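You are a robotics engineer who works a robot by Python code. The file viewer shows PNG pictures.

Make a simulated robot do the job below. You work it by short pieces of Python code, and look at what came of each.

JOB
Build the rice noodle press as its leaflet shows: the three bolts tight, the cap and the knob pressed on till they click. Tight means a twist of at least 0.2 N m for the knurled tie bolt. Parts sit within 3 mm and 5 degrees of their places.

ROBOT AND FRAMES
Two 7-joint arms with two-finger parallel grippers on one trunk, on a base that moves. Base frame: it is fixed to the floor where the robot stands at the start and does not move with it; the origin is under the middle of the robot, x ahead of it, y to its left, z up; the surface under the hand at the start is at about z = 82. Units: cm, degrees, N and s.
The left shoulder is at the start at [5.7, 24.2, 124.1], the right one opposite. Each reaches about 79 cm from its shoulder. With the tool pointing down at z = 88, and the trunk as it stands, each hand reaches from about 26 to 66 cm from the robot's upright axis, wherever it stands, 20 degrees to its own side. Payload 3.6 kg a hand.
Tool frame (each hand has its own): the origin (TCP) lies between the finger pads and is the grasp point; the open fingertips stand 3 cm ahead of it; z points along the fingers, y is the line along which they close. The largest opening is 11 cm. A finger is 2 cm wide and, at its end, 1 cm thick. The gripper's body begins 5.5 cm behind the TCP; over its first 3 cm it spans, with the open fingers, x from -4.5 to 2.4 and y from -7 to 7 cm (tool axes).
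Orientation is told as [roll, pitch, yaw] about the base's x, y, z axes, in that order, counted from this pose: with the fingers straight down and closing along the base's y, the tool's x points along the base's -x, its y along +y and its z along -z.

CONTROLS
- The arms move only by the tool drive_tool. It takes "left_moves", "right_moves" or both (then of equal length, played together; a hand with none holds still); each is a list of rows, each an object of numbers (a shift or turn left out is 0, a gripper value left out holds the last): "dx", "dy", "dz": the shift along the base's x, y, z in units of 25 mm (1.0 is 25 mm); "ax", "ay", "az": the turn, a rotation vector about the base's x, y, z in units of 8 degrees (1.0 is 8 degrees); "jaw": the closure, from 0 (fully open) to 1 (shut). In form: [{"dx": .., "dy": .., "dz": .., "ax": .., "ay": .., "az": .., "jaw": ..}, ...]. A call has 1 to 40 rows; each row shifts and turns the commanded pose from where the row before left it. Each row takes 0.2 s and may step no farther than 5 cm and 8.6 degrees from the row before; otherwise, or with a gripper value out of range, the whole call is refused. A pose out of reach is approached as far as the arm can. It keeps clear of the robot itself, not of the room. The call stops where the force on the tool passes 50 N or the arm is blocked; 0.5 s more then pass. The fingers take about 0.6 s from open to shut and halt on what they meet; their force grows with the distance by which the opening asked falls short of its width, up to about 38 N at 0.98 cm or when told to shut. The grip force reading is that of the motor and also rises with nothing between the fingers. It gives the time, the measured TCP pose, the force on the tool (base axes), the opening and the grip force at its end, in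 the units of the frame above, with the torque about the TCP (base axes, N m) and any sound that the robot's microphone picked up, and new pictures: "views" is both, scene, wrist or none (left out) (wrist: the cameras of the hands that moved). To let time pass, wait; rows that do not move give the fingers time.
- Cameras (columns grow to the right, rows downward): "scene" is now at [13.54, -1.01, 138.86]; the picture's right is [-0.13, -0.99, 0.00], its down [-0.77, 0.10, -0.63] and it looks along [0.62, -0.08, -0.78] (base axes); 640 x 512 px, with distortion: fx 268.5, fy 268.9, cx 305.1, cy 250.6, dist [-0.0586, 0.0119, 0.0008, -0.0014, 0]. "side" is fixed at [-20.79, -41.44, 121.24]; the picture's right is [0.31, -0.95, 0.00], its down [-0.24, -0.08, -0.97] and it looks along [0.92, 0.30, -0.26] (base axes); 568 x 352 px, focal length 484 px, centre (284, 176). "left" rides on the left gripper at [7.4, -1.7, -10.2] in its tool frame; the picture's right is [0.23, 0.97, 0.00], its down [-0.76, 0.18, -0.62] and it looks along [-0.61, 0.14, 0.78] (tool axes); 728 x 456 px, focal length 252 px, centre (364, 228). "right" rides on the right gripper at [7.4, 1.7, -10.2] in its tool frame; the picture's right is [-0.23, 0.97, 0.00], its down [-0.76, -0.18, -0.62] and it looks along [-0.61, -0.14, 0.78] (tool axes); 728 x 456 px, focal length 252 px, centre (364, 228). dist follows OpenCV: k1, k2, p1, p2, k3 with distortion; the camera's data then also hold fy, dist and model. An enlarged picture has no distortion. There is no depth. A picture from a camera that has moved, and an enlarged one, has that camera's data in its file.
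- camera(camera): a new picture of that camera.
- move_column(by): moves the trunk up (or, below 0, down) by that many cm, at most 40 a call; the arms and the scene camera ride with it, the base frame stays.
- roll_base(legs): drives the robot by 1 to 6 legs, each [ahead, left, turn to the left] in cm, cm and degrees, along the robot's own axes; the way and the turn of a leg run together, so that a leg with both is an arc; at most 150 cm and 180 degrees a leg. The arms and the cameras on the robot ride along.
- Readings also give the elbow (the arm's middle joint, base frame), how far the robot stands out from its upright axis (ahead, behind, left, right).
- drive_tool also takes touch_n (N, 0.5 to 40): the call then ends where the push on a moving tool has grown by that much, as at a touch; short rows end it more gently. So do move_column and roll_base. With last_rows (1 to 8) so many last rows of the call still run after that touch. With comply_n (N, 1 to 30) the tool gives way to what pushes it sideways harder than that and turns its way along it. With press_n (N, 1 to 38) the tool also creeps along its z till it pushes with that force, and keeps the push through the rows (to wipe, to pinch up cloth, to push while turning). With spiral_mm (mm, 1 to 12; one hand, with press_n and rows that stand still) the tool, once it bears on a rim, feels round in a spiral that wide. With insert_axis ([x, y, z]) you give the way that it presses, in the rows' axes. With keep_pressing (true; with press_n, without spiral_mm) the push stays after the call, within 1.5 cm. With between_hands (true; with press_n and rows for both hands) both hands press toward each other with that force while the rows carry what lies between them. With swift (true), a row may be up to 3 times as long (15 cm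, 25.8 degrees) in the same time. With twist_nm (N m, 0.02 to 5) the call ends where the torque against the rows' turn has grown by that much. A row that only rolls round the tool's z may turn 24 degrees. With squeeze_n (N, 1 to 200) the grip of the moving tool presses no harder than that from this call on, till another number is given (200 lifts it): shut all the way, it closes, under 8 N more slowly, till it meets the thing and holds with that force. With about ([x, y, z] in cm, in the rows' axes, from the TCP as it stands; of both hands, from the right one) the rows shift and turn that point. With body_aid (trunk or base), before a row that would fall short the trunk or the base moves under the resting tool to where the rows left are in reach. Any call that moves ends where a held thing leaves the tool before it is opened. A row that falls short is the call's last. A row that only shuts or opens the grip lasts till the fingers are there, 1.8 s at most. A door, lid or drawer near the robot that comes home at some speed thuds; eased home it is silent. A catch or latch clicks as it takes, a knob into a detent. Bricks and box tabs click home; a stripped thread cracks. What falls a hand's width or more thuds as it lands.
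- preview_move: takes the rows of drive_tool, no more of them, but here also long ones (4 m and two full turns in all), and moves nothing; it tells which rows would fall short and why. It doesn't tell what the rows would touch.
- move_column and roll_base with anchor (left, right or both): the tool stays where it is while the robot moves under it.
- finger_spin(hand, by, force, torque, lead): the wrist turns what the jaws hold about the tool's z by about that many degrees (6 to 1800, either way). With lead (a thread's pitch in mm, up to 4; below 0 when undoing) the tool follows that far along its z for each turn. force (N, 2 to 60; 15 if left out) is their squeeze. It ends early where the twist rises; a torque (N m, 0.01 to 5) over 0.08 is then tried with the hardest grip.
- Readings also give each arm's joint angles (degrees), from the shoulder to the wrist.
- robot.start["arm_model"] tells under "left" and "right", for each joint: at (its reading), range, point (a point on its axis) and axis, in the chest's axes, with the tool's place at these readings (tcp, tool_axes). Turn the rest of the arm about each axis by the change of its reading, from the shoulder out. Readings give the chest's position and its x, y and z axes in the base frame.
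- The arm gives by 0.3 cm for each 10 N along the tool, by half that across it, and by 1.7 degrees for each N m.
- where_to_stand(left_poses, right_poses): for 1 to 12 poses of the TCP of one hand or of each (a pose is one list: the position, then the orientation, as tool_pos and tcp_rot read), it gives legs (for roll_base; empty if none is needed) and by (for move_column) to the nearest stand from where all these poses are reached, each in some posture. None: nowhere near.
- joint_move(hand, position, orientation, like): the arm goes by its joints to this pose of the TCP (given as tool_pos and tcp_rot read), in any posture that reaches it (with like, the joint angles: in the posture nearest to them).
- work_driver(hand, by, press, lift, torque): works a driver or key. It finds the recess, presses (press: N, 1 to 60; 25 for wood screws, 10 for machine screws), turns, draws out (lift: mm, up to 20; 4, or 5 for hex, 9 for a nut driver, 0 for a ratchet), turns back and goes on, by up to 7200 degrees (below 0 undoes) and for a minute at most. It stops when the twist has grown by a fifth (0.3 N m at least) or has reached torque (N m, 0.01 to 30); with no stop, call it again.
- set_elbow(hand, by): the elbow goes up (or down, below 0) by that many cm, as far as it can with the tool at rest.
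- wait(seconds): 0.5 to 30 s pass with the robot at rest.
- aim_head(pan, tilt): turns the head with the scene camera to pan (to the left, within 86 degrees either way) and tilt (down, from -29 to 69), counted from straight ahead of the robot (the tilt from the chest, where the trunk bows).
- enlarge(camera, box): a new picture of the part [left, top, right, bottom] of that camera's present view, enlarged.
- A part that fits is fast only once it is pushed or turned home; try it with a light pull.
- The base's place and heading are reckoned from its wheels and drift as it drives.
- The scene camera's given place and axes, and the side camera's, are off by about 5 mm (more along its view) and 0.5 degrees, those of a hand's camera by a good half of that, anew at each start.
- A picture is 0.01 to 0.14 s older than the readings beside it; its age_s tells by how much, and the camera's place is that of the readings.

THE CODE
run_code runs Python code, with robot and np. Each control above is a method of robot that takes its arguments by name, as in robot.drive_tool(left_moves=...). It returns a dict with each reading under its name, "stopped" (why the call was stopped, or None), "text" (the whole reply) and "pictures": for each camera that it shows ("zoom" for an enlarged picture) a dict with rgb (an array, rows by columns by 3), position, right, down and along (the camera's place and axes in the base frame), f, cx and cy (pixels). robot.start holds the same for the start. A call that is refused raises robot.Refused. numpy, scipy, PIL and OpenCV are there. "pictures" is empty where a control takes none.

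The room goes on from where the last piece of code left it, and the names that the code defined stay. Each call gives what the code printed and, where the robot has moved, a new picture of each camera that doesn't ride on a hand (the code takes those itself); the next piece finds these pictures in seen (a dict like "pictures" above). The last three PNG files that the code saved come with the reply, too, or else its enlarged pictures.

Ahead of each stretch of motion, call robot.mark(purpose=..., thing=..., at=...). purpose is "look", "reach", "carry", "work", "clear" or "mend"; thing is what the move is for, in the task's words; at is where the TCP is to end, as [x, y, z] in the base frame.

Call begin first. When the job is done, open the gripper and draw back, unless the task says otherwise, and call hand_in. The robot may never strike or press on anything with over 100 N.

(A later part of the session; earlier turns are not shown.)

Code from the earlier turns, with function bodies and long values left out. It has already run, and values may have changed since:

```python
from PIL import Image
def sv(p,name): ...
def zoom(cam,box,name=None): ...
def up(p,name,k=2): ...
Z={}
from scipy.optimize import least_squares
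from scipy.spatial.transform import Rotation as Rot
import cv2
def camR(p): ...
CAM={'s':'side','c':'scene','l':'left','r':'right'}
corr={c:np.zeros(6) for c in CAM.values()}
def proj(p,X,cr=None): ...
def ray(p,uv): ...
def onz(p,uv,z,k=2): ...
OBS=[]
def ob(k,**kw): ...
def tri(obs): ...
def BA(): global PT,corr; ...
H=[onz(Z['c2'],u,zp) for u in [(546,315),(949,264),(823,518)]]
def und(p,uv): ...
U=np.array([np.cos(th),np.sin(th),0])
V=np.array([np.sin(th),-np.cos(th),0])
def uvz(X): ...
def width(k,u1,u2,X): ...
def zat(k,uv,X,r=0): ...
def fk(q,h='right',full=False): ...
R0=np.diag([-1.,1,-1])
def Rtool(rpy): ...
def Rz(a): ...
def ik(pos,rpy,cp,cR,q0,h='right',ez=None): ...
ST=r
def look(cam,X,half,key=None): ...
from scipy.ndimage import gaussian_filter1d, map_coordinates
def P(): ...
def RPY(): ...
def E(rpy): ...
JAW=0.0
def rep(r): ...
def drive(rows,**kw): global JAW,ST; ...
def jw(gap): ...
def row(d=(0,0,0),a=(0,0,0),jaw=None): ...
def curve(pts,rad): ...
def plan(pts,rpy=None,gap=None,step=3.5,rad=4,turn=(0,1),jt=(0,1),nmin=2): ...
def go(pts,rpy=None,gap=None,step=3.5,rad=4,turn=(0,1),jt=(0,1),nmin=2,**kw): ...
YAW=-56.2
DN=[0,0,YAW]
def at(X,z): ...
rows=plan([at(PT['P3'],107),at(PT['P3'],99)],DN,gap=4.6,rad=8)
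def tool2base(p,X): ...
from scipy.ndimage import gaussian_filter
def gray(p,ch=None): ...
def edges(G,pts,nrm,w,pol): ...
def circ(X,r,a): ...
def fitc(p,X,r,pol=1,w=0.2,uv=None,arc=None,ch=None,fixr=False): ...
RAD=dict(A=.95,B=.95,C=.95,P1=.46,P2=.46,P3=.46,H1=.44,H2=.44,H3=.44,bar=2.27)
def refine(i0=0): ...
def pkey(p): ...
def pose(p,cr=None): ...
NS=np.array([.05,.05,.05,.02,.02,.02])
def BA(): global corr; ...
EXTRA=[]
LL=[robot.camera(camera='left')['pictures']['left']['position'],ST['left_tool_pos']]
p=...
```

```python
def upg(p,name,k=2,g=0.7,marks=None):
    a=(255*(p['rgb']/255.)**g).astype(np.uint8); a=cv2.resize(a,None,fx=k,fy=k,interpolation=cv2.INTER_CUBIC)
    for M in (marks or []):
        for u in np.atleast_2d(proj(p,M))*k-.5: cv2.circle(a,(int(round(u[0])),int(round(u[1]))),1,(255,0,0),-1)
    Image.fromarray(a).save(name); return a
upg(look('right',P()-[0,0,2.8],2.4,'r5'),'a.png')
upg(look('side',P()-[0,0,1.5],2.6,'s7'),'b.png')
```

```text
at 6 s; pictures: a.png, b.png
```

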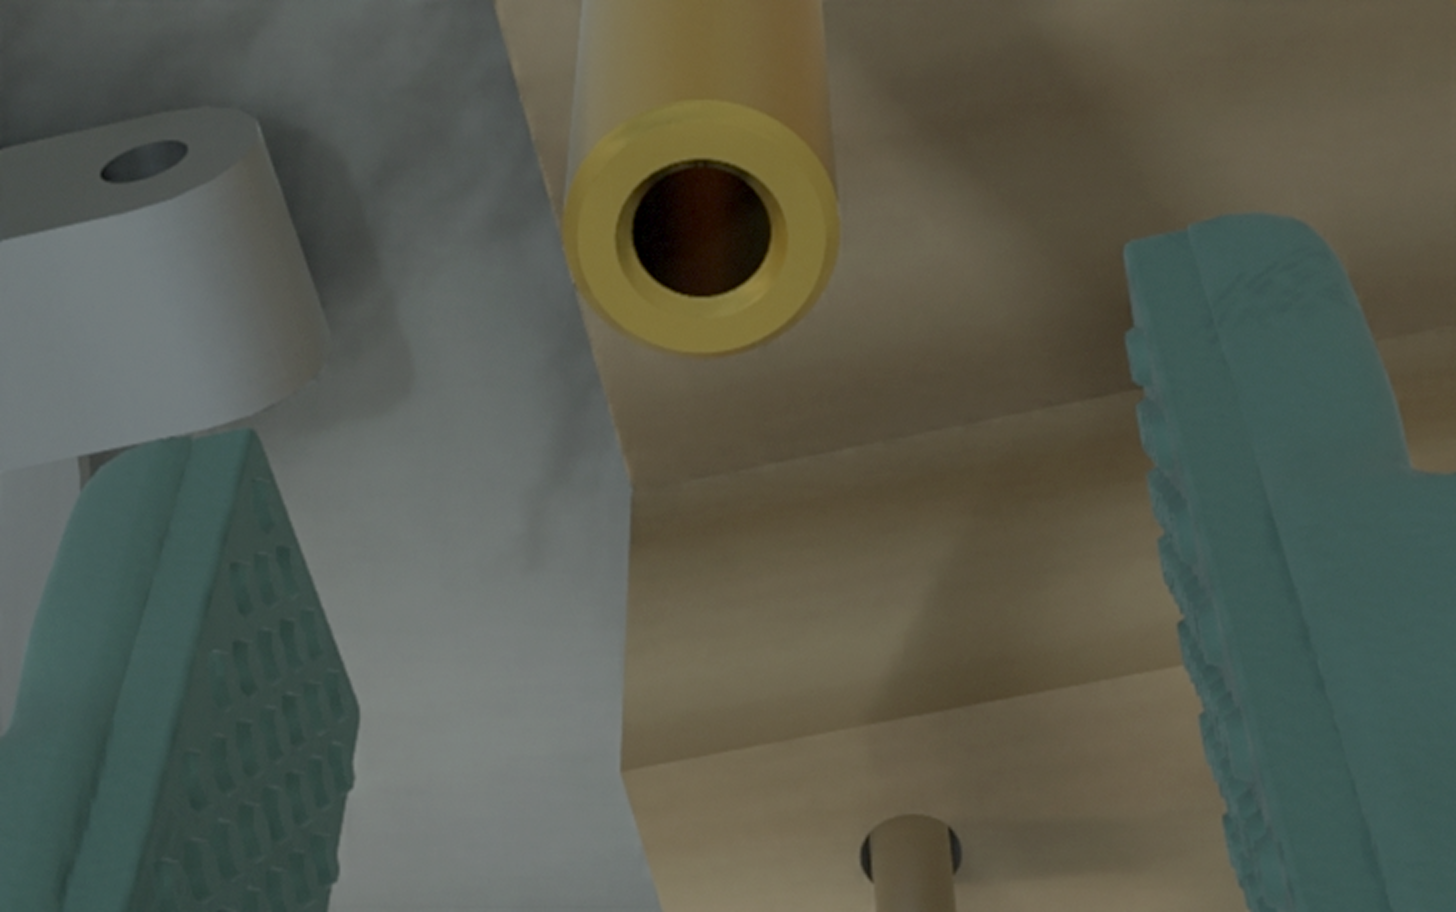

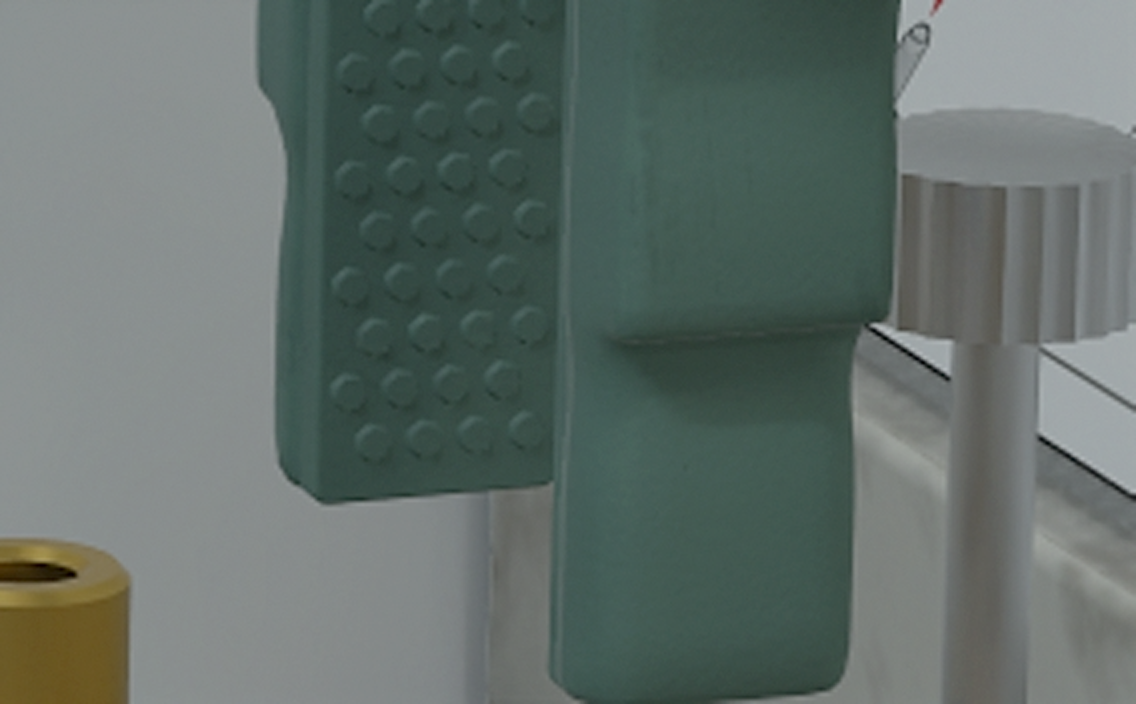

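```python
K=R0.T@camR(Z['r1'])
def Rt(p): return camR(p)@K.T
def rpy_cam(p): return Rot.from_matrix(Rt(p)@R0.T).as_euler('xyz',degrees=True)
print(rpy_cam(Z['r2']),Z['r2']['rot'],rpy_cam(Z['r3']),Z['r3']['rot'])
FO=[('r5','r5',1,-1,(254,429)),('r5','r5',-1,-1,(361,708)),('r5','r5',1,1,(1123,244)),('r2','r2',1,-1,(541,588)),('r2','r2',-1,-1,(631,757)),('r1','r1',-1,1,(1129,58)),
    ('s7','r5',1,1,(315,505)),('s7','r5',1,-1,(548,683)),('c8','r5',1,1,(457,347)),('c8','r5',-1,1,(574,327)),('c8','r5',1,-1,(718,640))]
def fres(cr,Pd):
    t=cr['tool']; c=np.array([7.36,1.7,-10.25])+t[:3]; r=[]
    for k,kr,sx,sy,uv in FO:
        p=Z[kr]; o,_=pose(p,cr); X=o+Rt(p)@(np.array([sx*(1+t[3]),sy*(p['gap']/2+t[4]),3+t[5]])-c)
        oo,RR=pose(Z[k],cr); sc=Z[k]['f']/((X-oo)@RR[:,2])
        r.append((proj(Z[k],X,cr)-(np.array(uv)+.5)/2)/sc/(0.012 if k[0]=='r' else .025))
    seenk=set()
    for k in {o[0] for o in OBS}:
        p=Z[k]
        if p['cam']=='right' and p.get('new') and pkey(p) not in seenk:
            seenk.add(pkey(p)); r.append((pose(p,cr)[0]-Rt(p)@c-p['tcp'])/.06)
    return np.concatenate(r)
Z['r1']['gap']=11.02
EXTRA=[fres]
def BA():
    global corr,CT
    names=sorted({n for k,n,uv in OBS if sum(1 for o in OBS if o[1]==n)>1})
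    X0=[tri([(k,uv) for k,n,uv in OBS if n==m]) for m in names]
    sig={'side':[.45,.45,.7,.45,.45,.45],'scene':[.4,.4,.7,.4,.4,.4],'left':[.25,.25,.4,.3,.3,.3],'right':[.25,.25,.4,.3,.3,.3],'drift':[.3,.3,.4,1,1,1],'tool':[1,1,1,.05,.1,.05]}
    for k,n,uv in OBS:
        if Z[k]['cam']!='side': sig[pkey(Z[k])]=NS
    cams=list(sig); N=6*len(cams); by={}
    for k,n,uv in OBS:
        if n in names: by.setdefault(k,[]).append((names.index(n),uv,.3 if n in RAD else .8))
    by={k:([a[0] for a in v],np.array([a[1] for a in v]),np.array([a[2] for a in v])[:,None]) for k,v in by.items()}
    def res(x):
        cr={c:x[6*i:6*i+6] for i,c in enumerate(cams)}; Pm=x[N:].reshape(-1,3); Pd=dict(zip(names,Pm))
        r=[((proj(Z[k],Pm[i],cr)-uv)/s).ravel() for k,(i,uv,s) in by.items()]
        r+=[cr[c]/np.array(sig[c]) for c in cams]
        for g in (['A','B','C'],['P1','P2','P3'],['B1','B2','B3'],['H1','H2','H3'],['k1','k2'],['k3','k4','k5','h1','h2','h3']):
            z=np.array([Pd[n][2] for n in g]); r.append((z-z.mean())/0.005)
        r.append((Pd['plt']-Pd['pld'])[:2]/0.02)
        for f in EXTRA: r.append(f(cr,Pd))
        return np.concatenate(r)
    s=least_squares(res,np.concatenate([np.concatenate([corr.get(c,np.zeros(6)) for c in cams]),np.ravel(X0)]),loss='soft_l1',f_scale=2,max_nfev=25)
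    corr={c:s.x[6*i:6*i+6] for i,c in enumerate(cams)}
    PT.update(zip(names,s.x[N:].reshape(-1,3))); CT=np.array([7.36,1.7,-10.25])+corr['tool'][:3]
    sd=np.sqrt(np.diag(np.linalg.inv(s.jac.T@s.jac)))
    print('rms',np.sqrt(np.mean(s.fun**2)),'right',corr['right'],'sd',sd[18:24],'CT',CT,corr['tool'][3:],sd[30:33])
BA()
print(fres(corr,PT).round(1))
def tcp_cam(p): return pose(p)[0]-Rt(p)@CT
print(tcp_cam(Z['r3']),P(),PT['P3'],PT['A'],corr['side'],corr['scene'])
```

```text
[-0.04 -0.02 32.7 ] [ 0.   0.2 32.7] [  0.01  -0.16 -56.34] [  0.1  -0.1 -56.3]
rms 0.5455549272736456 right [-0.05 -0.09 -0.56  0.09  0.17 -0.15] sd [0.05 0.07 0.07 0.07 0.06 0.06] CT [  7.74   1.71 -10.74] [-0.05  0.07  0.01] [0.03 0.02 0.06]
[ 0.9 -1.5 -0.4 -0.   0.2  0.3 -0.7 -1.9  0.1  3.2 -0.1 -0.7  2.6 -0.5  1.8 -0.8  0.5 -0.6 -1.4  1.2  0.4 -0.5 -0.6 -0.   0.  -0.2 -1.1 -0.1]
[ 61.72 -24.36  98.96] [ 61.73 -24.3   98.97] [ 61.63 -24.45  92.58] [60.69  5.31 84.68] [-0.34  0.09 -0.33  0.21  0.26 -0.02] [ 0.2   0.08 -0.36  0.36 -0.08  0.25]
at 6 s; pictures: none, as the robot has not moved
```

```python
EST=tcp_cam(Z['r3']); ERP=rpy_cam(Z['r3'])
def P(): return EST.copy()
def RPY(): return ERP.copy()
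def upd(r):
    global ST,EST,ERP,W
    ST=r; W=r['pictures'].get('right') or robot.camera(camera='right')['pictures']['right']
    W['cam']='right'; W['new']=True
    EST=(tcp_cam(W)+np.array(r['right_tool_pos']))/2; ERP=rpy_cam(W)
    extra=[l for l in r['text'].split('\n') if not l.startswith(('left_','right_','trunk','robot x','stands','chest','head pan','time_s','at ','right joints allow'))]
    print('t',r.get('time_s'),'pos',EST,'rot',ERP,'F',r['right_force'],'T',r['right_wrist_torque'],'gap',r['right_finger_gap'],'g',r['right_grasp_force'],'q',np.round(r['right_joint angles']).astype(int),'stop',r['stopped'],extra)
    return r
def drive(rows,**kw):
    return upd(robot.drive_tool(right_moves=rows,views='wrist',**kw))
def mark(p,t,X): robot.mark(purpose=p,thing=t,at=[float(round(x,1)) for x in X])
G=at(PT['P3'],91.2)
mark('reach','first pillar',G)
go([G],DN,gap=3.0,step=2.5)
drive([row(jaw=1)])
upg(look('right',P()-[0,0,3],5,'r6'),'a.png')
upg(look('side',P()-[0,0,3],6.5,'s8'),'b.png')
```

```text
t 7.6 pos [ 61.65 -24.37  91.22] rot [ -0.35  -0.1  -56.27] F [1.1, 0.0, -0.7] T [-0.06, -0.03, 0.0] gap 3.12 g 0.0 q [ 109  102 -127  108 -124   81 -105] stop None []
t 8.2 pos [ 61.62 -24.4   91.27] rot [ -0.39  -0.09 -56.29] F [-0.8, -0.6, 2.0] T [-0.04, 0.02, 0.0] gap 1.76 g 38.0 q [ 109  102 -127  108 -124   81 -105] stop None []
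at 8 s; pictures: scene, side, a.png, b.png
```

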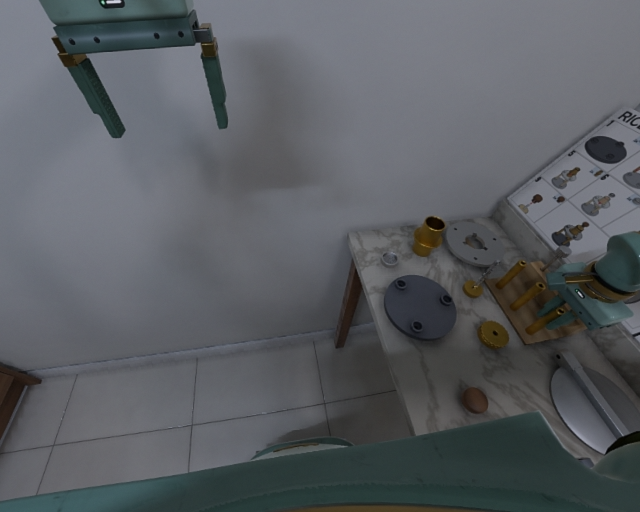

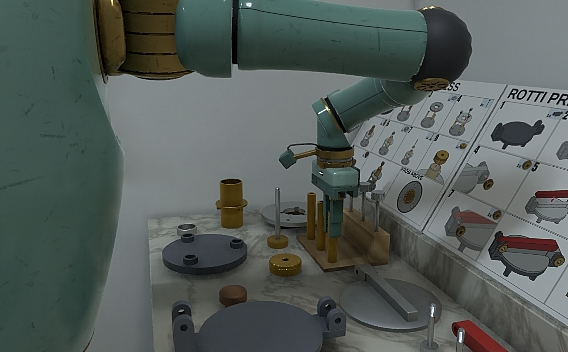

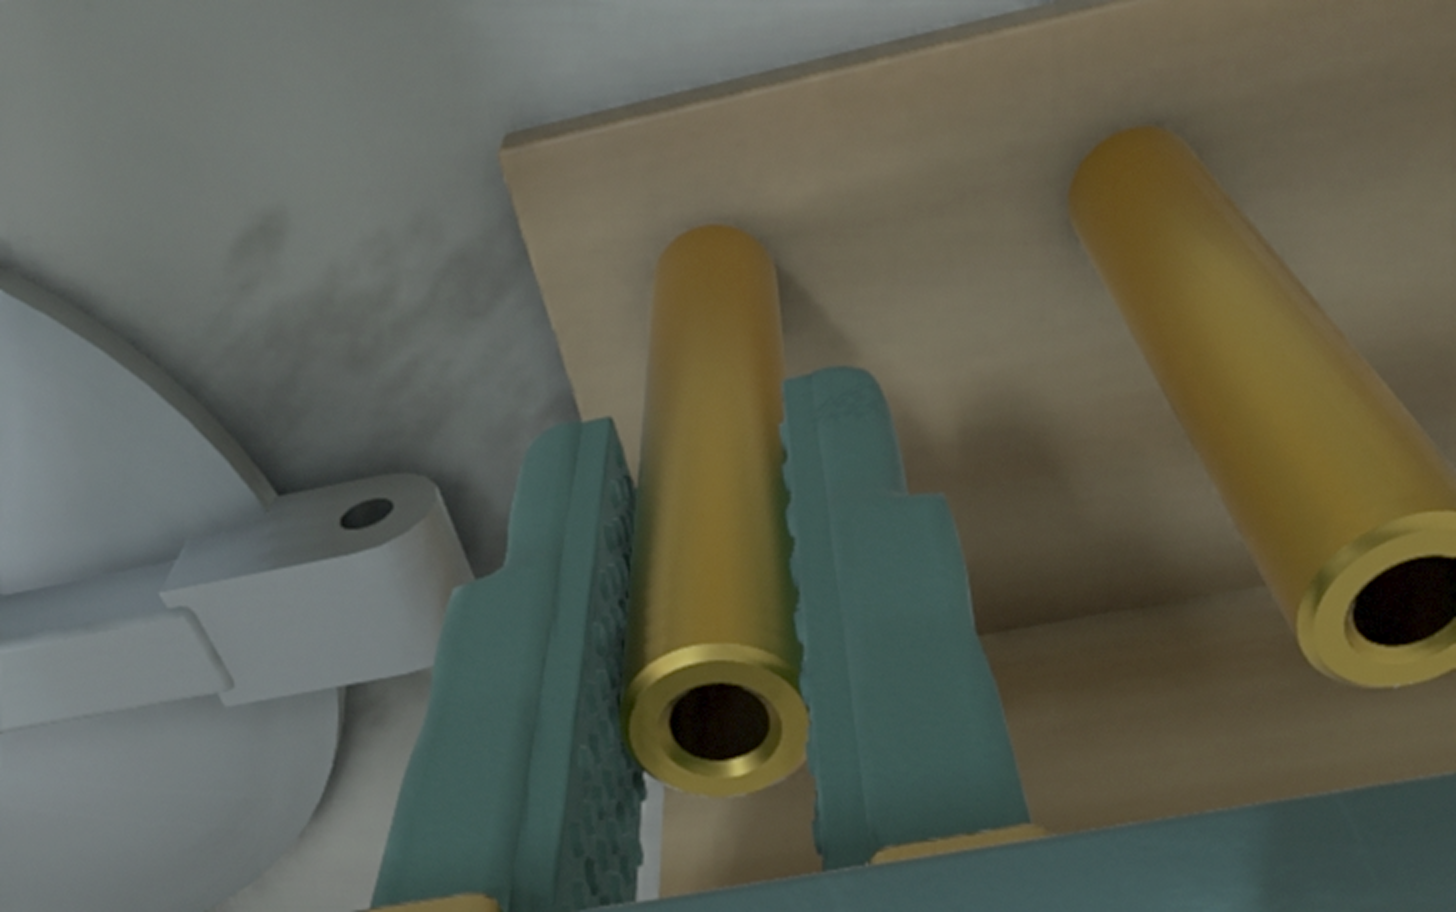

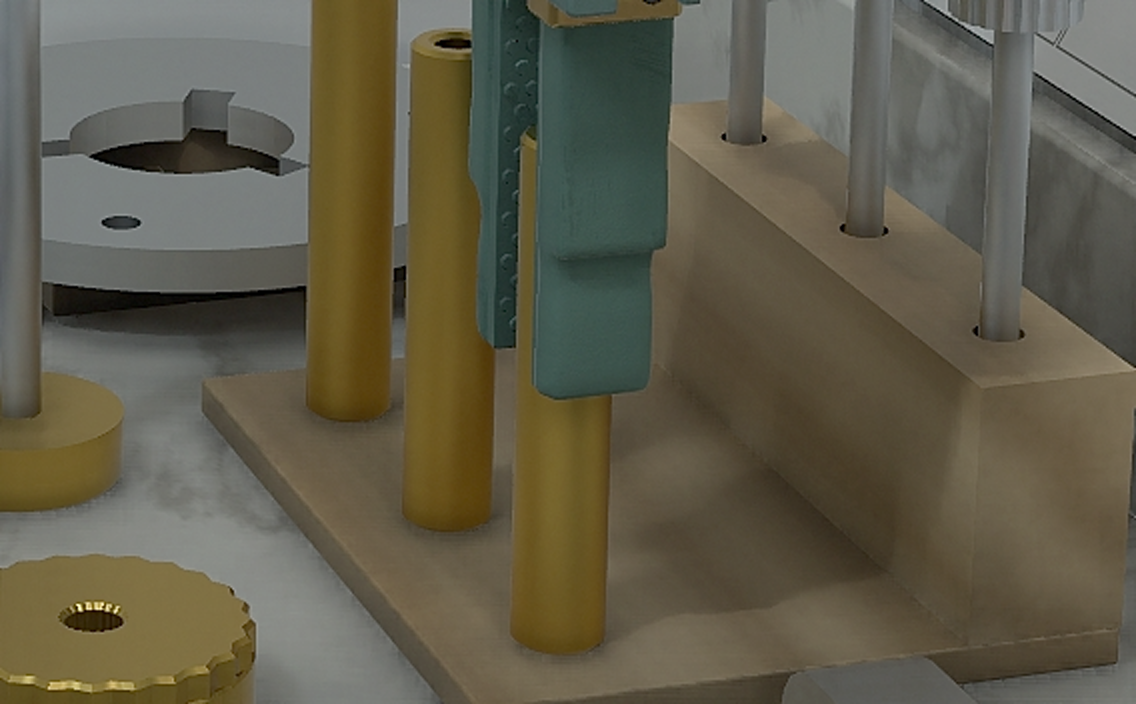

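```python
mark('carry','first pillar',at(PT['A'],92.4))
go([at(PT['P3'],96.2)],step=2.5)
upg(look('side',P()-[0,0,8],7.5),'a.png',1)
```

```text
t 9.1 pos [ 61.65 -24.51  96.25] rot [ -0.09  -0.14 -56.25] F [0.4, -0.4, -1.7] T [-0.02, -0.02, -0.02] gap 1.76 g 38.2 q [ 108  105 -115  112 -126   93 -111] stop None []
at 9 s; pictures: scene, side, a.png
```

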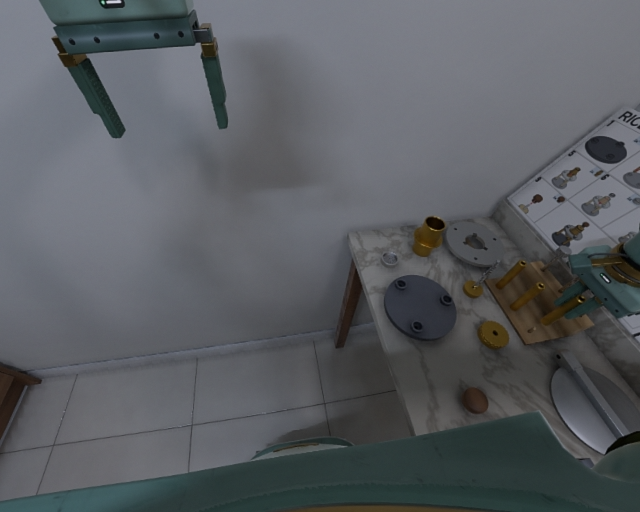

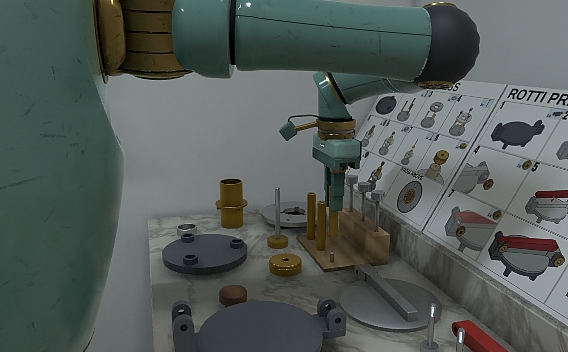

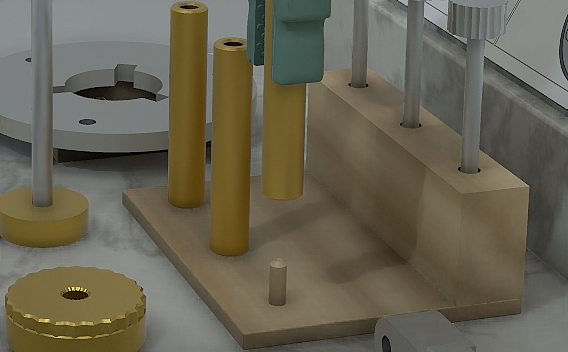

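```python
def xy(u,v,z): return U*u+V*v+[0,0,z]
go([xy(41,45,97.5),at(PT['A'],97)+V*3,at(PT['A'],94.6)],DN,rad=6)
a360=np.radians(np.arange(0,360,6))
def views(X,hs=(3,3,3),marks=None,tag=''):
    out=[]
    for cam,h,n in zip(('right','side','scene'),hs,'abc'):
        if h:
            p=look(cam,X,h,cam[0:2]+tag); upg(p,n+'.png',1 if cam=='scene' else 1.5,marks=marks); out.append(p)
    return out
vs=views(at(PT['A'],86.5),(3.5,3.5,4),[circ(PT['A'],.95,a360)],'A')
```

```text
t 11.7 pos [60.79  5.33 94.47] rot [  0.09   0.2  -55.88] F [0.0, 0.2, -1.4] T [-0.03, 0.03, -0.02] gap 1.76 g 38.1 q [  99   55 -114  108 -118   82  -61] stop None []
at 12 s; pictures: scene, side, a.png, b.png, c.png
```

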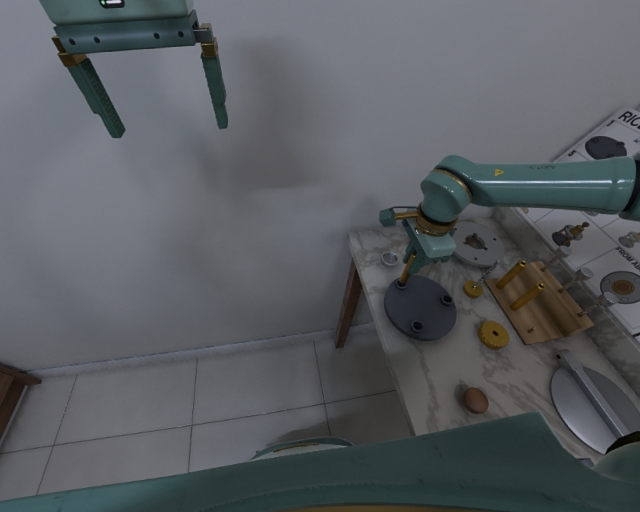

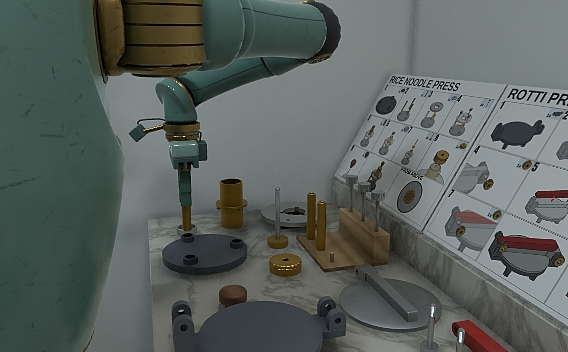

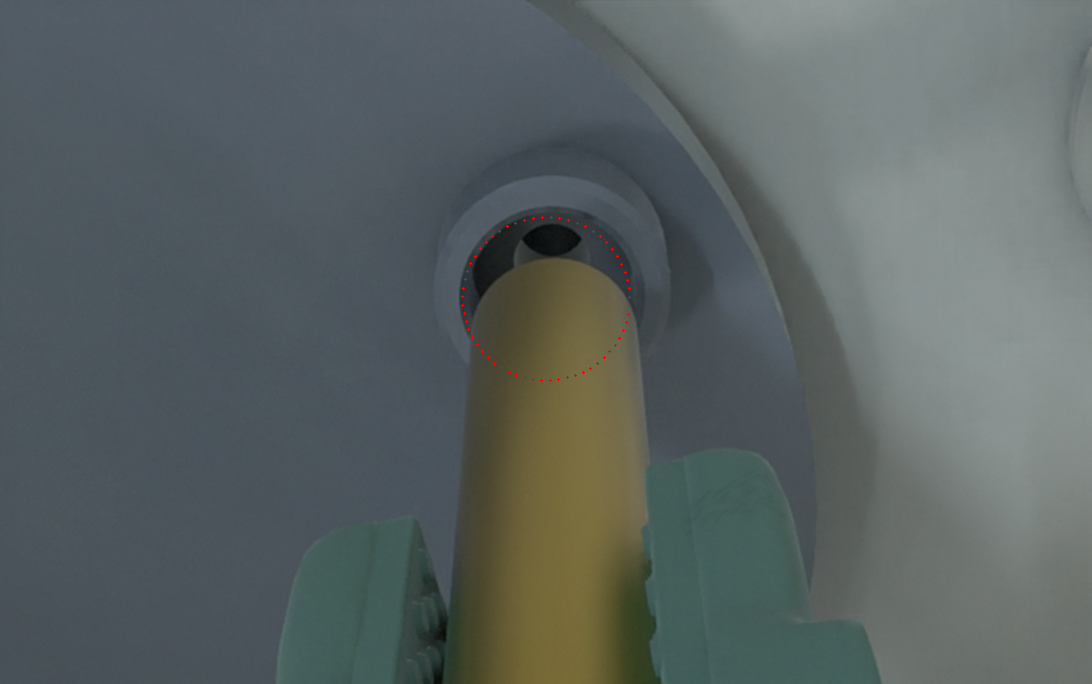

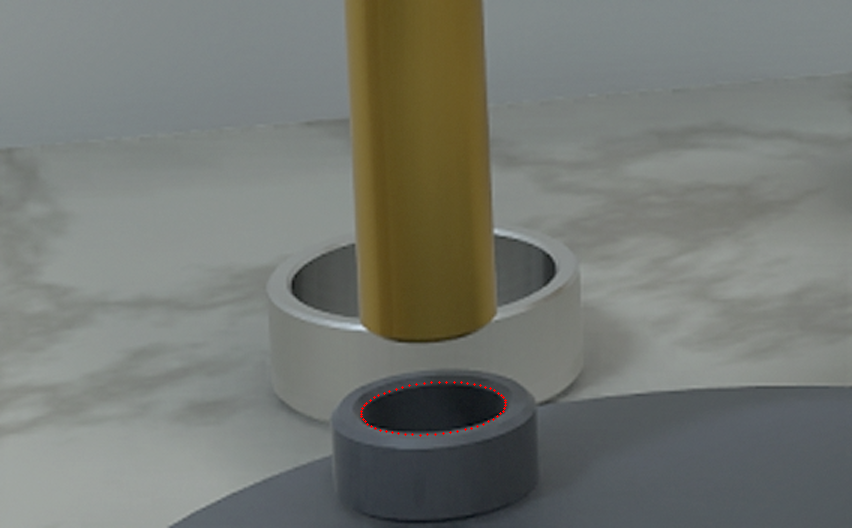

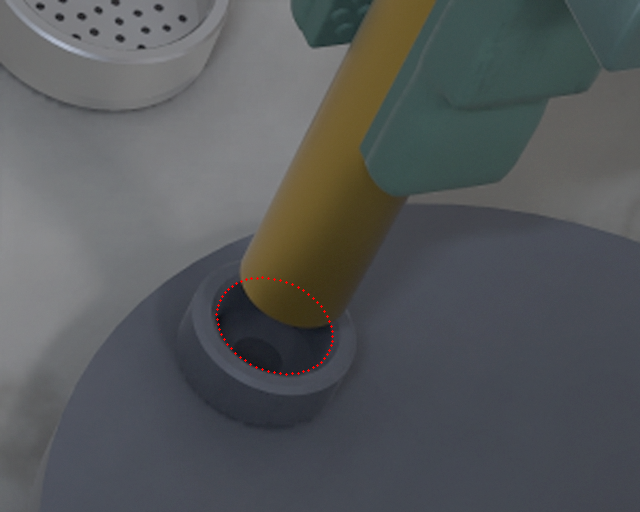

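```python
def fixcam(p,X,r,**kw):
    Y,rr,e=fitc(p,X,r,**kw); c=corr.get(pkey(p),np.zeros(6)).copy(); c[:3]+=X-Y; corr[pkey(p)]=c
    print('fix',p['cam'],X-Y,round(rr,3),round(e,3))
def cedges(p,pts,nrm,w):
    A=gaussian_filter(p['rgb'].astype(float),(.6,.6,0)); s=np.arange(-w,w+.01,.25); q=pts[:,None,:]+nrm[:,None,:]*s[None,:,None]
    v=np.stack([map_coordinates(A[...,c],[q[...,1]-.5,q[...,0]-.5],order=1,mode='nearest') for c in range(3)],-1)
    g=np.linalg.norm(gaussian_filter1d(v,2.5,axis=1,order=1,mode='nearest'),axis=-1)*4
    i=np.clip(g.argmax(1),1,len(s)-2); n=np.arange(len(i)); a,b,c=g[n,i-1],g[n,i],g[n,i+1]
    e=pts+nrm*(s[i]+.25*np.clip(.5*(a-c)/(a-2*b+c-1e-9),-1,1))[:,None]
    return e,(e[:,0]>3)&(e[:,1]>3)&(e[:,0]<A.shape[1]-3)&(e[:,1]<A.shape[0]-3)&(b>1.2)
def fitcyl(vl,X,r,w=.25,tilt=(0,0),ts=3.0,rs=.05):
    # vl: (picture, z0, z1, sides)
    x=np.array([X[0],X[1],tilt[0],tilt[1],r],float); x0=x.copy(); zr=X[2]
    for it in range(3):
        D=[]
        for p,z0,z1,sides in vl:
            o,R=pose(p); ax=np.array([np.radians(x[2]),np.radians(x[3]),1]); C=np.array([x[0],x[1],zr])+np.outer(np.linspace(z0,z1,40)-zr,ax)
            h=(C-o)[:,:2]; d=np.linalg.norm(h,axis=1)[:,None]; h=h/d; n=np.c_[-h[:,1],h[:,0]]
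            for sg in sides:
                off=np.c_[sg*n*np.sqrt(1-(x[4]/d)**2)-h*x[4]/d,0*d]; c=proj(p,C+off*x[4]); t=c[-1]-c[0]; t/=np.linalg.norm(t); m=np.array([t[1],-t[0]])
                k=((proj(p,C+off*(x[4]+.1))-c)@m).mean()*10; e,ok=cedges(p,c,np.tile(m,(40,1)),max(2.5,abs(k)*w/(1+1.5*it))); e=e[ok]
                D.append((o,np.c_[(e[:,0]-p['cx'])/p['f'],(e[:,1]-p['cy'])/p['f'],np.ones(len(e))]@R.T,sg))
        def res(x,split=False):
            ax=np.array([np.radians(x[2]),np.radians(x[3]),1]); out=[]
            for o,d,sg in D:
                n=np.cross(ax,d); n/=np.linalg.norm(n,axis=1)[:,None]; out.append(sg*(n@(o-[x[0],x[1],zr]))-x[4])
            return out if split else np.concatenate(out+[(x-x0)/[3,3,ts,ts,rs]*.02])
        x=least_squares(res,x,loss='soft_l1',f_scale=.015).x
    print('cyl off u,v',((x[:2]-X[:2])@U[:2]).round(3),((x[:2]-X[:2])@V[:2]).round(3),'tilt u,v',(x[2:4]@U[:2]).round(2),(x[2:4]@V[:2]).round(2),'r',x[4].round(3),[(len(q),float(np.median(q).round(3))) for q in res(x,True) if len(q)])
    return np.array([x[0],x[1],zr]),x[2:4]
fixcam(vs[0],PT['A'],.95,arc=[(50,200)],fixr=True); fixcam(vs[2],PT['A'],.95,arc=[(70,240)],fixr=True)
fitcyl([(vs[0],86.2,89,(1,-1)),(vs[1],86.2,90,(1,-1))],at(PT['A'],85.8),.9)
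fitcyl([(vs[2],86.2,89,(1,-1)),(vs[1],86.2,90,(1,-1))],at(PT['A'],85.8),.9)
c,t=fitcyl([(vs[0],86.2,89,(1,-1)),(vs[2],86.2,89,(1,-1)),(vs[1],86.2,90,(1,-1))],at(PT['A'],85.8),.9)
print(tcp_cam(vs[0]),P())
```

```text
fix right [ 0.03 -0.12  0.  ] 0.95 0.01
fix scene [ 0.03 -0.    0.  ] 0.95 0.007
cyl off u,v 0.076 0.003 tilt u,v -0.02 0.34 r 0.891 [(40, -0.001), (40, -0.002), (40, 0.002), (40, 0.0)]
cyl off u,v 0.044 -0.0 tilt u,v 0.03 0.35 r 0.892 [(40, -0.002), (40, -0.001), (40, 0.001), (40, -0.0)]
cyl off u,v 0.072 0.017 tilt u,v -0.07 0.16 r 0.891 [(40, 0.004), (40, -0.005), (40, -0.009), (40, 0.008), (40, 0.009), (40, -0.005)]
[60.78  5.28 94.38] [60.79  5.33 94.47]
at 12 s; pictures: none, as the robot has not moved
```

```python
def align(c,t,target,dyaw=0):
    rv=np.array([t[1],-t[0],dyaw],float); R=Rot.from_rotvec(rv,degrees=True)
    d=R.apply(P()-c)-(P()-c)+at(target,c[2])-c
    return d,rv
def lower(d,rv,steps,**kw):
    rows=[row(d*(i==0)+[0,0,-s],rv*(i==0)) for i,s in enumerate(steps)]
    return drive(rows,**kw)
d,rv=align(at(PT['A'],85.8)+U*.06,V[:2]*.3,PT['A'])
lower(d,rv,[.45,.45,.35,.3,.25,.2,.15,.15,.15,.15,.15],touch_n=4)
vs=views(at(PT['A'],87.5),(0,6,0),None,'A')
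```

```text
t 14.4 pos [60.82  5.3  92.17] rot [  0.09  -0.24 -55.88] F [-0.5, -0.9, -1.3] T [0.01, 0.03, 0.01] gap 1.76 g 38.3 q [  96   54 -114  107 -120   79  -60] stop stopped in row 11 (right hand): the force on the tool changed by as much as was asked; the commanded pose now lies on the row's line, as far along as the tool got ["stopped in row 11 (right hand): the force on the tool changed by as much as was asked; the commanded pose now lies on the row's line, as far along as the tool got"]
at 14 s; pictures: scene, side, b.png
```

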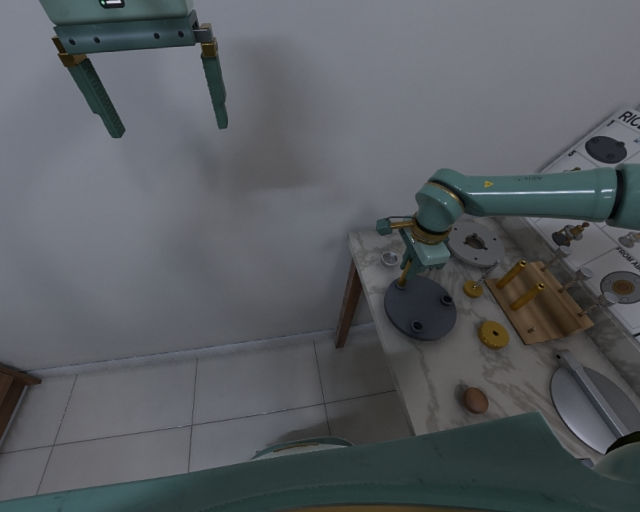

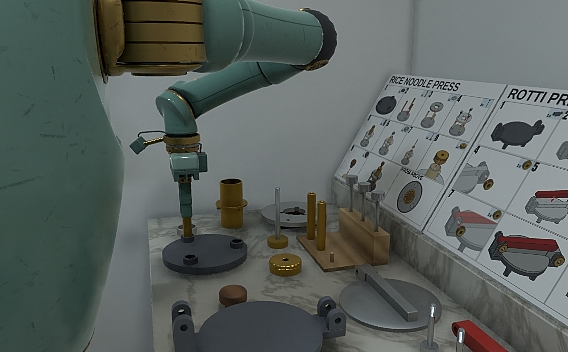

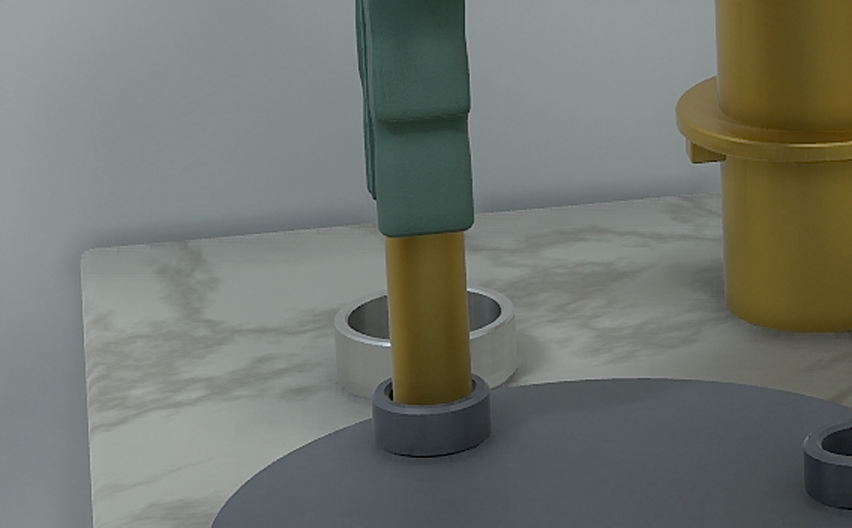

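```python
def release(gap,z,thing,n=2):
    mark('clear',thing,at(P(),z)); g0=ST['right_finger_gap']
    rows=[row(jaw=jw(gap))]+plan([at(P(),z)],step=3)
    return drive(rows)
release(3.6,97.5,'first pillar')
G=at(PT['P2'],91.2); mark('reach','second pillar',G)
go([at(PT['A'],100.5)+V*1.5,at(G,100.5),G],DN,rad=3.5)
def intool(p,X): return (X-tcp_cam(p))@Rt(p)
p=look('right',at(G,92.6),4); X,r_,e=fitc(p,PT['P2'],.45,w=.3); print(intool(p,X),r_,e,X-PT['P2'])
upg(p,'a.png',1,marks=[circ(X,r_,a360)])
```

```text
t 15.7 pos [60.59  5.44 97.63] rot [  0.15  -0.19 -56.  ] F [-0.1, -0.7, -0.2] T [0.02, 0.03, 0.03] gap 3.55 g 0.1 q [ 103   56 -113  110 -118   86  -63] stop None []
t 19.3 pos [ 66.73 -21.2   91.1 ] rot [ -0.03   0.14 -56.22] F [0.4, -0.4, -0.5] T [-0.01, 0.02, 0.01] gap 3.55 g 0.0 q [ 101   89 -121   98 -115   76 -103] stop None []
[ 0.06 -0.07 -1.52] 0.4575436845268688 0.004772889983304163 [-0.01 -0.06  0.  ]
at 19 s; pictures: scene, side, a.png
```

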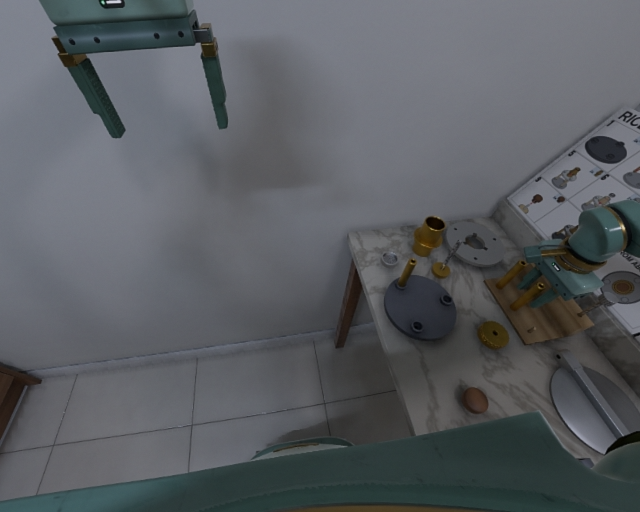

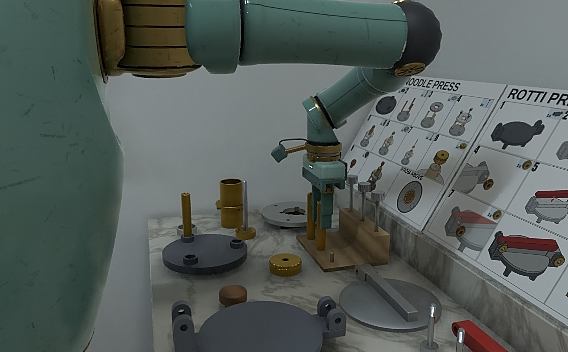

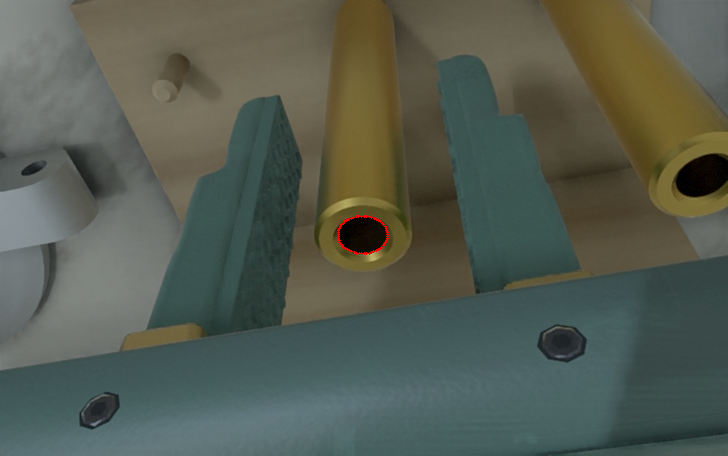

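```python
a=look('scene',[66,-3,86],13,'c9'); upg(a,'a.png',2,marks=[circ(PT[n],RAD.get(n,2.2),a360) for n in('B','C','H1','H2','H3','bar','die')])
b=look('side',[66,-3,88],9,'s9'); upg(b,'b.png',2,marks=[circ(PT[n],RAD.get(n,2.2),a360) for n in('B','C','H1','H2','H3','bar','die')])
```

```text
at 19 s; pictures: a.png, b.png
```

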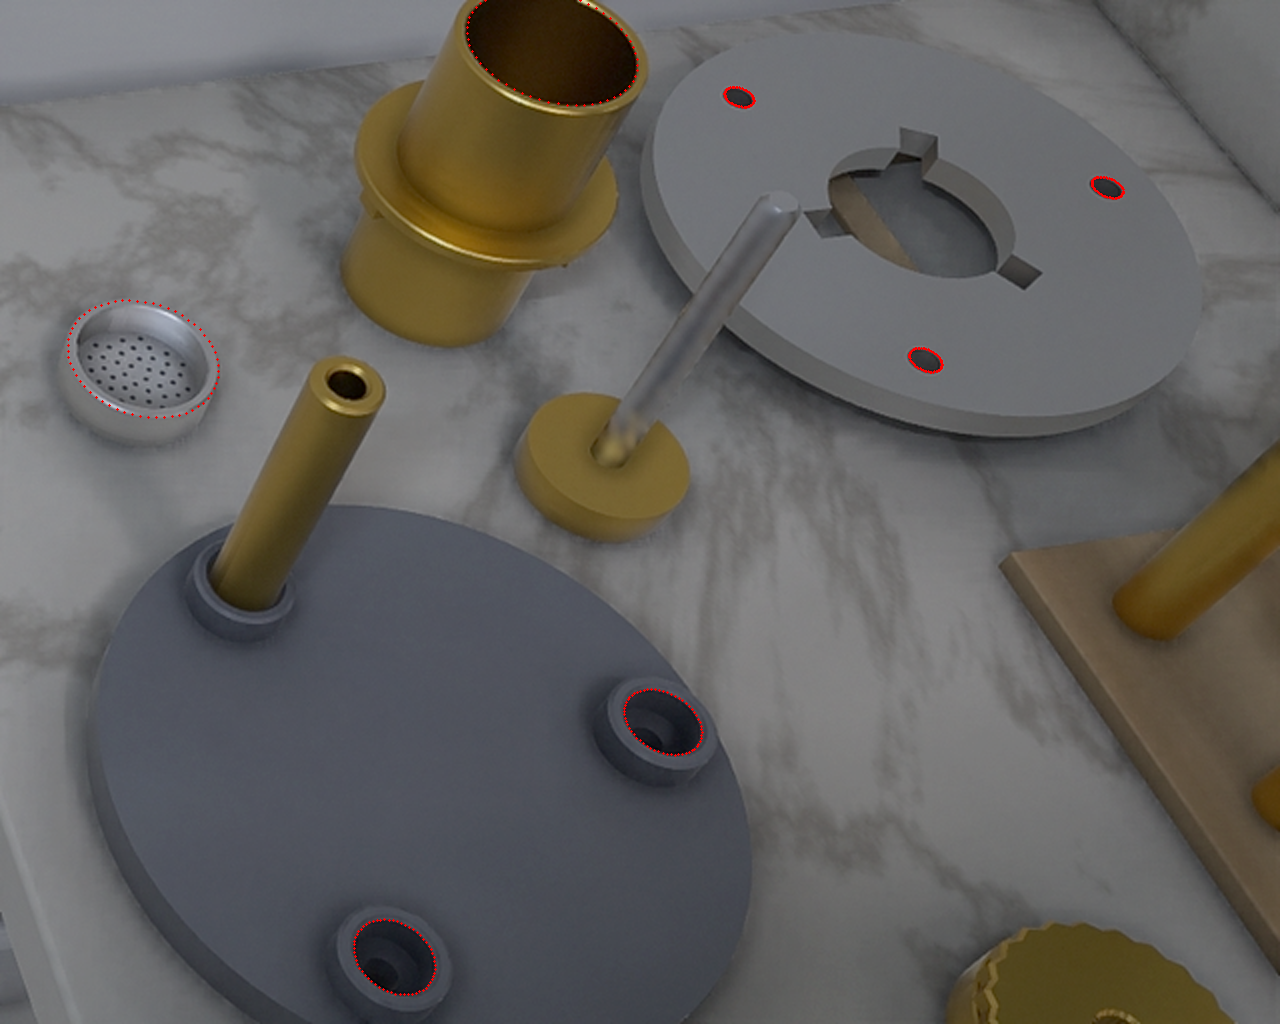

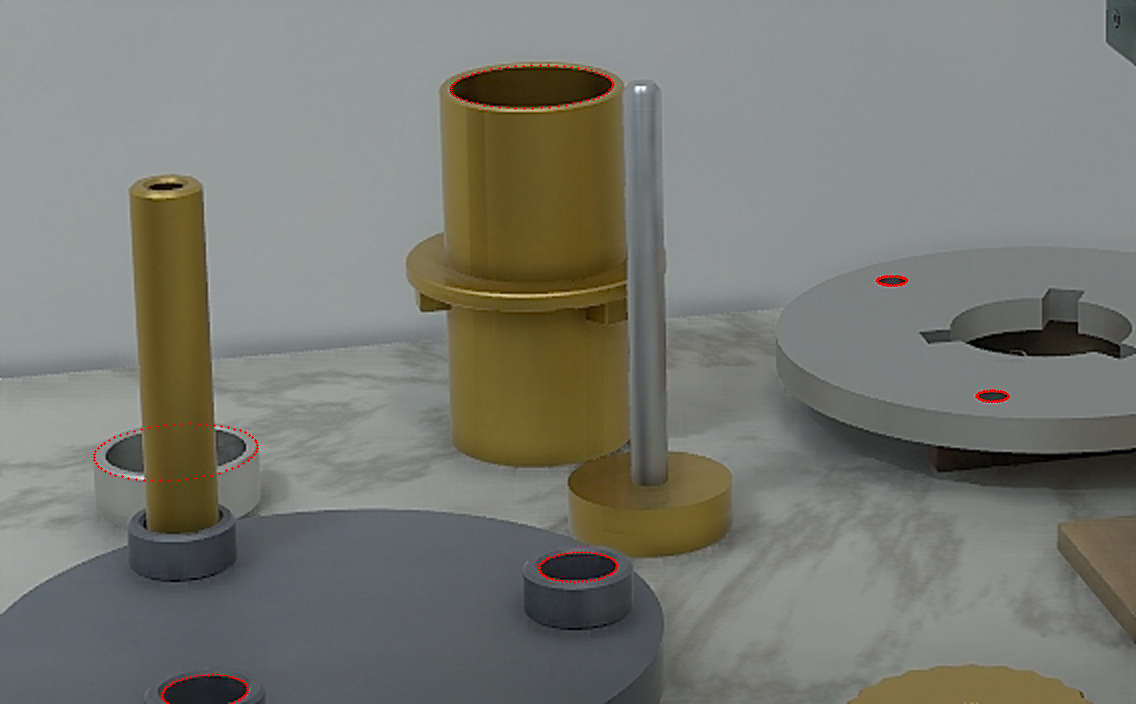

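```python
PL=onz(Z['c9'],(609,454),83.2); PL,t=fitcyl([(Z['c9'],85,93,(1,-1)),(Z['s9'],85,93,(1,-1))],at(PL,90),.5); print(PL,uvz(PL))
drive([row(jaw=1)])
mark('carry','second pillar',at(PT['B'],92.2))
go([at(P(),97.3),at(PT['B'],97.3),at(PT['B'],94.5)],DN,rad=3)
def pillar_meas(n,use=(0,1,2)):
    vs=views(at(PT[n],86.5),(3.5,3.5,4),None,n)
    fixcam(vs[0],PT[n],.95,arc=[(50,200)],fixr=True); fixcam(vs[2],PT[n],.95,arc=[(70,240)],fixr=True)
    for p,nm in zip(vs,'abc'): upg(p,nm+'.png',1,marks=[circ(PT[n],.95,a360)])
    fitcyl([(vs[0],86.2,89,(1,-1)),(vs[1],86.2,90,(1,-1))],at(PT[n],85.8),.9)
    return fitcyl([(vs[0],86.2,89,(1,-1)),(vs[2],86.2,89,(1,-1)),(vs[1],86.2,90,(1,-1))],at(PT[n],85.8),.9)
c,t=pillar_meas('B')
```

```text
cyl off u,v -0.023 -0.051 tilt u,v -0.01 -0.0 r 0.503 [(40, 0.003), (40, 0.006), (40, -0.001), (40, -0.005)]
[70.46 -3.43 90.  ] [56.64 42.05 90.  ]
t 19.9 pos [ 66.76 -21.13  91.18] rot [ -0.13   0.02 -56.24] F [-0.3, -0.2, -0.6] T [-0.03, 0.01, 0.01] gap 1.77 g 38.3 q [ 101   89 -121   98 -115   76 -103] stop None []
t 22.3 pos [60.82 -5.42 94.42] rot [  0.03   0.22 -56.24] F [-0.7, 0.0, -1.8] T [0.02, 0.0, 0.03] gap 1.77 g 38.1 q [ 101   75 -117  116 -122   83  -72] stop None []
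fix right [ 0.06 -0.17  0.  ] 0.95 0.009
fix scene [ 0.03 -0.03  0.  ] 0.95 0.004
cyl off u,v -0.106 -0.094 tilt u,v 0.13 -0.38 r 0.89 [(40, -0.016), (40, -0.013), (40, 0.018), (40, 0.016)]
cyl off u,v -0.124 -0.061 tilt u,v -0.07 -0.82 r 0.893 [(40, 0.003), (40, -0.03), (40, -0.011), (40, 0.021), (40, 0.033), (40, -0.008)]
at 22 s; pictures: scene, side, a.png, b.png, c.png
```

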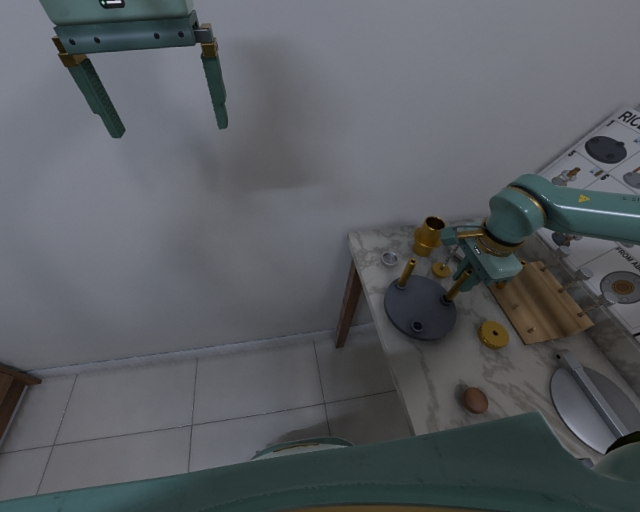

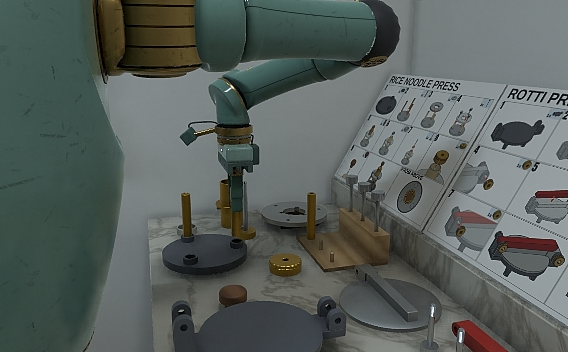

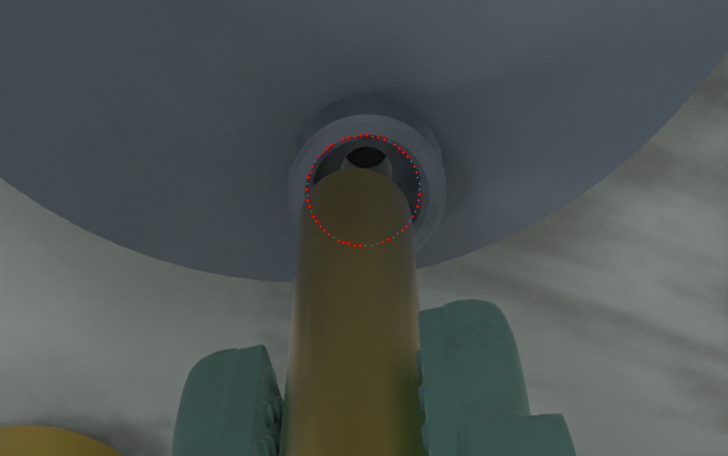

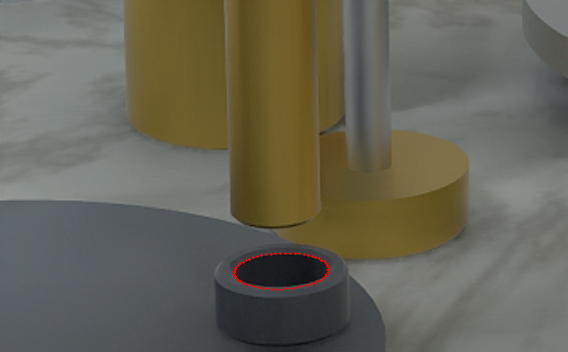

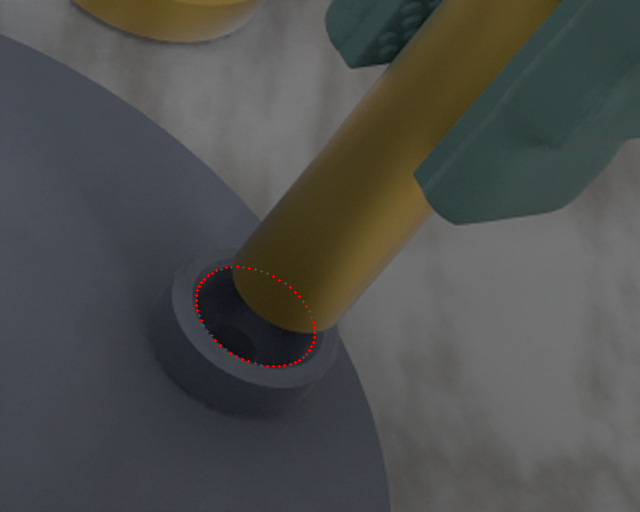

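```python
d,rv=align(at(PT['B'],85.8)-U*.11-V*.08,np.zeros(2),PT['B'])
lower(d,rv,[.45,.45,.35,.3,.25,.2,.15,.15,.15,.15,.15],touch_n=4)
```

```text
t 25.1 pos [60.99 -5.49 92.05] rot [ -0.11   0.05 -56.25] F [-0.4, -0.1, -1.7] T [0.0, 0.03, 0.0] gap 1.77 g 38.1 q [  98   73 -117  114 -123   79  -71] stop stopped in row 11 (right hand): the force on the tool changed by as much as was asked; the commanded pose now lies on the row's line, as far along as the tool got ["stopped in row 11 (right hand): the force on the tool changed by as much as was asked; the commanded pose now lies on the row's line, as far along as the tool got"]
at 25 s; pictures: scene, side
```

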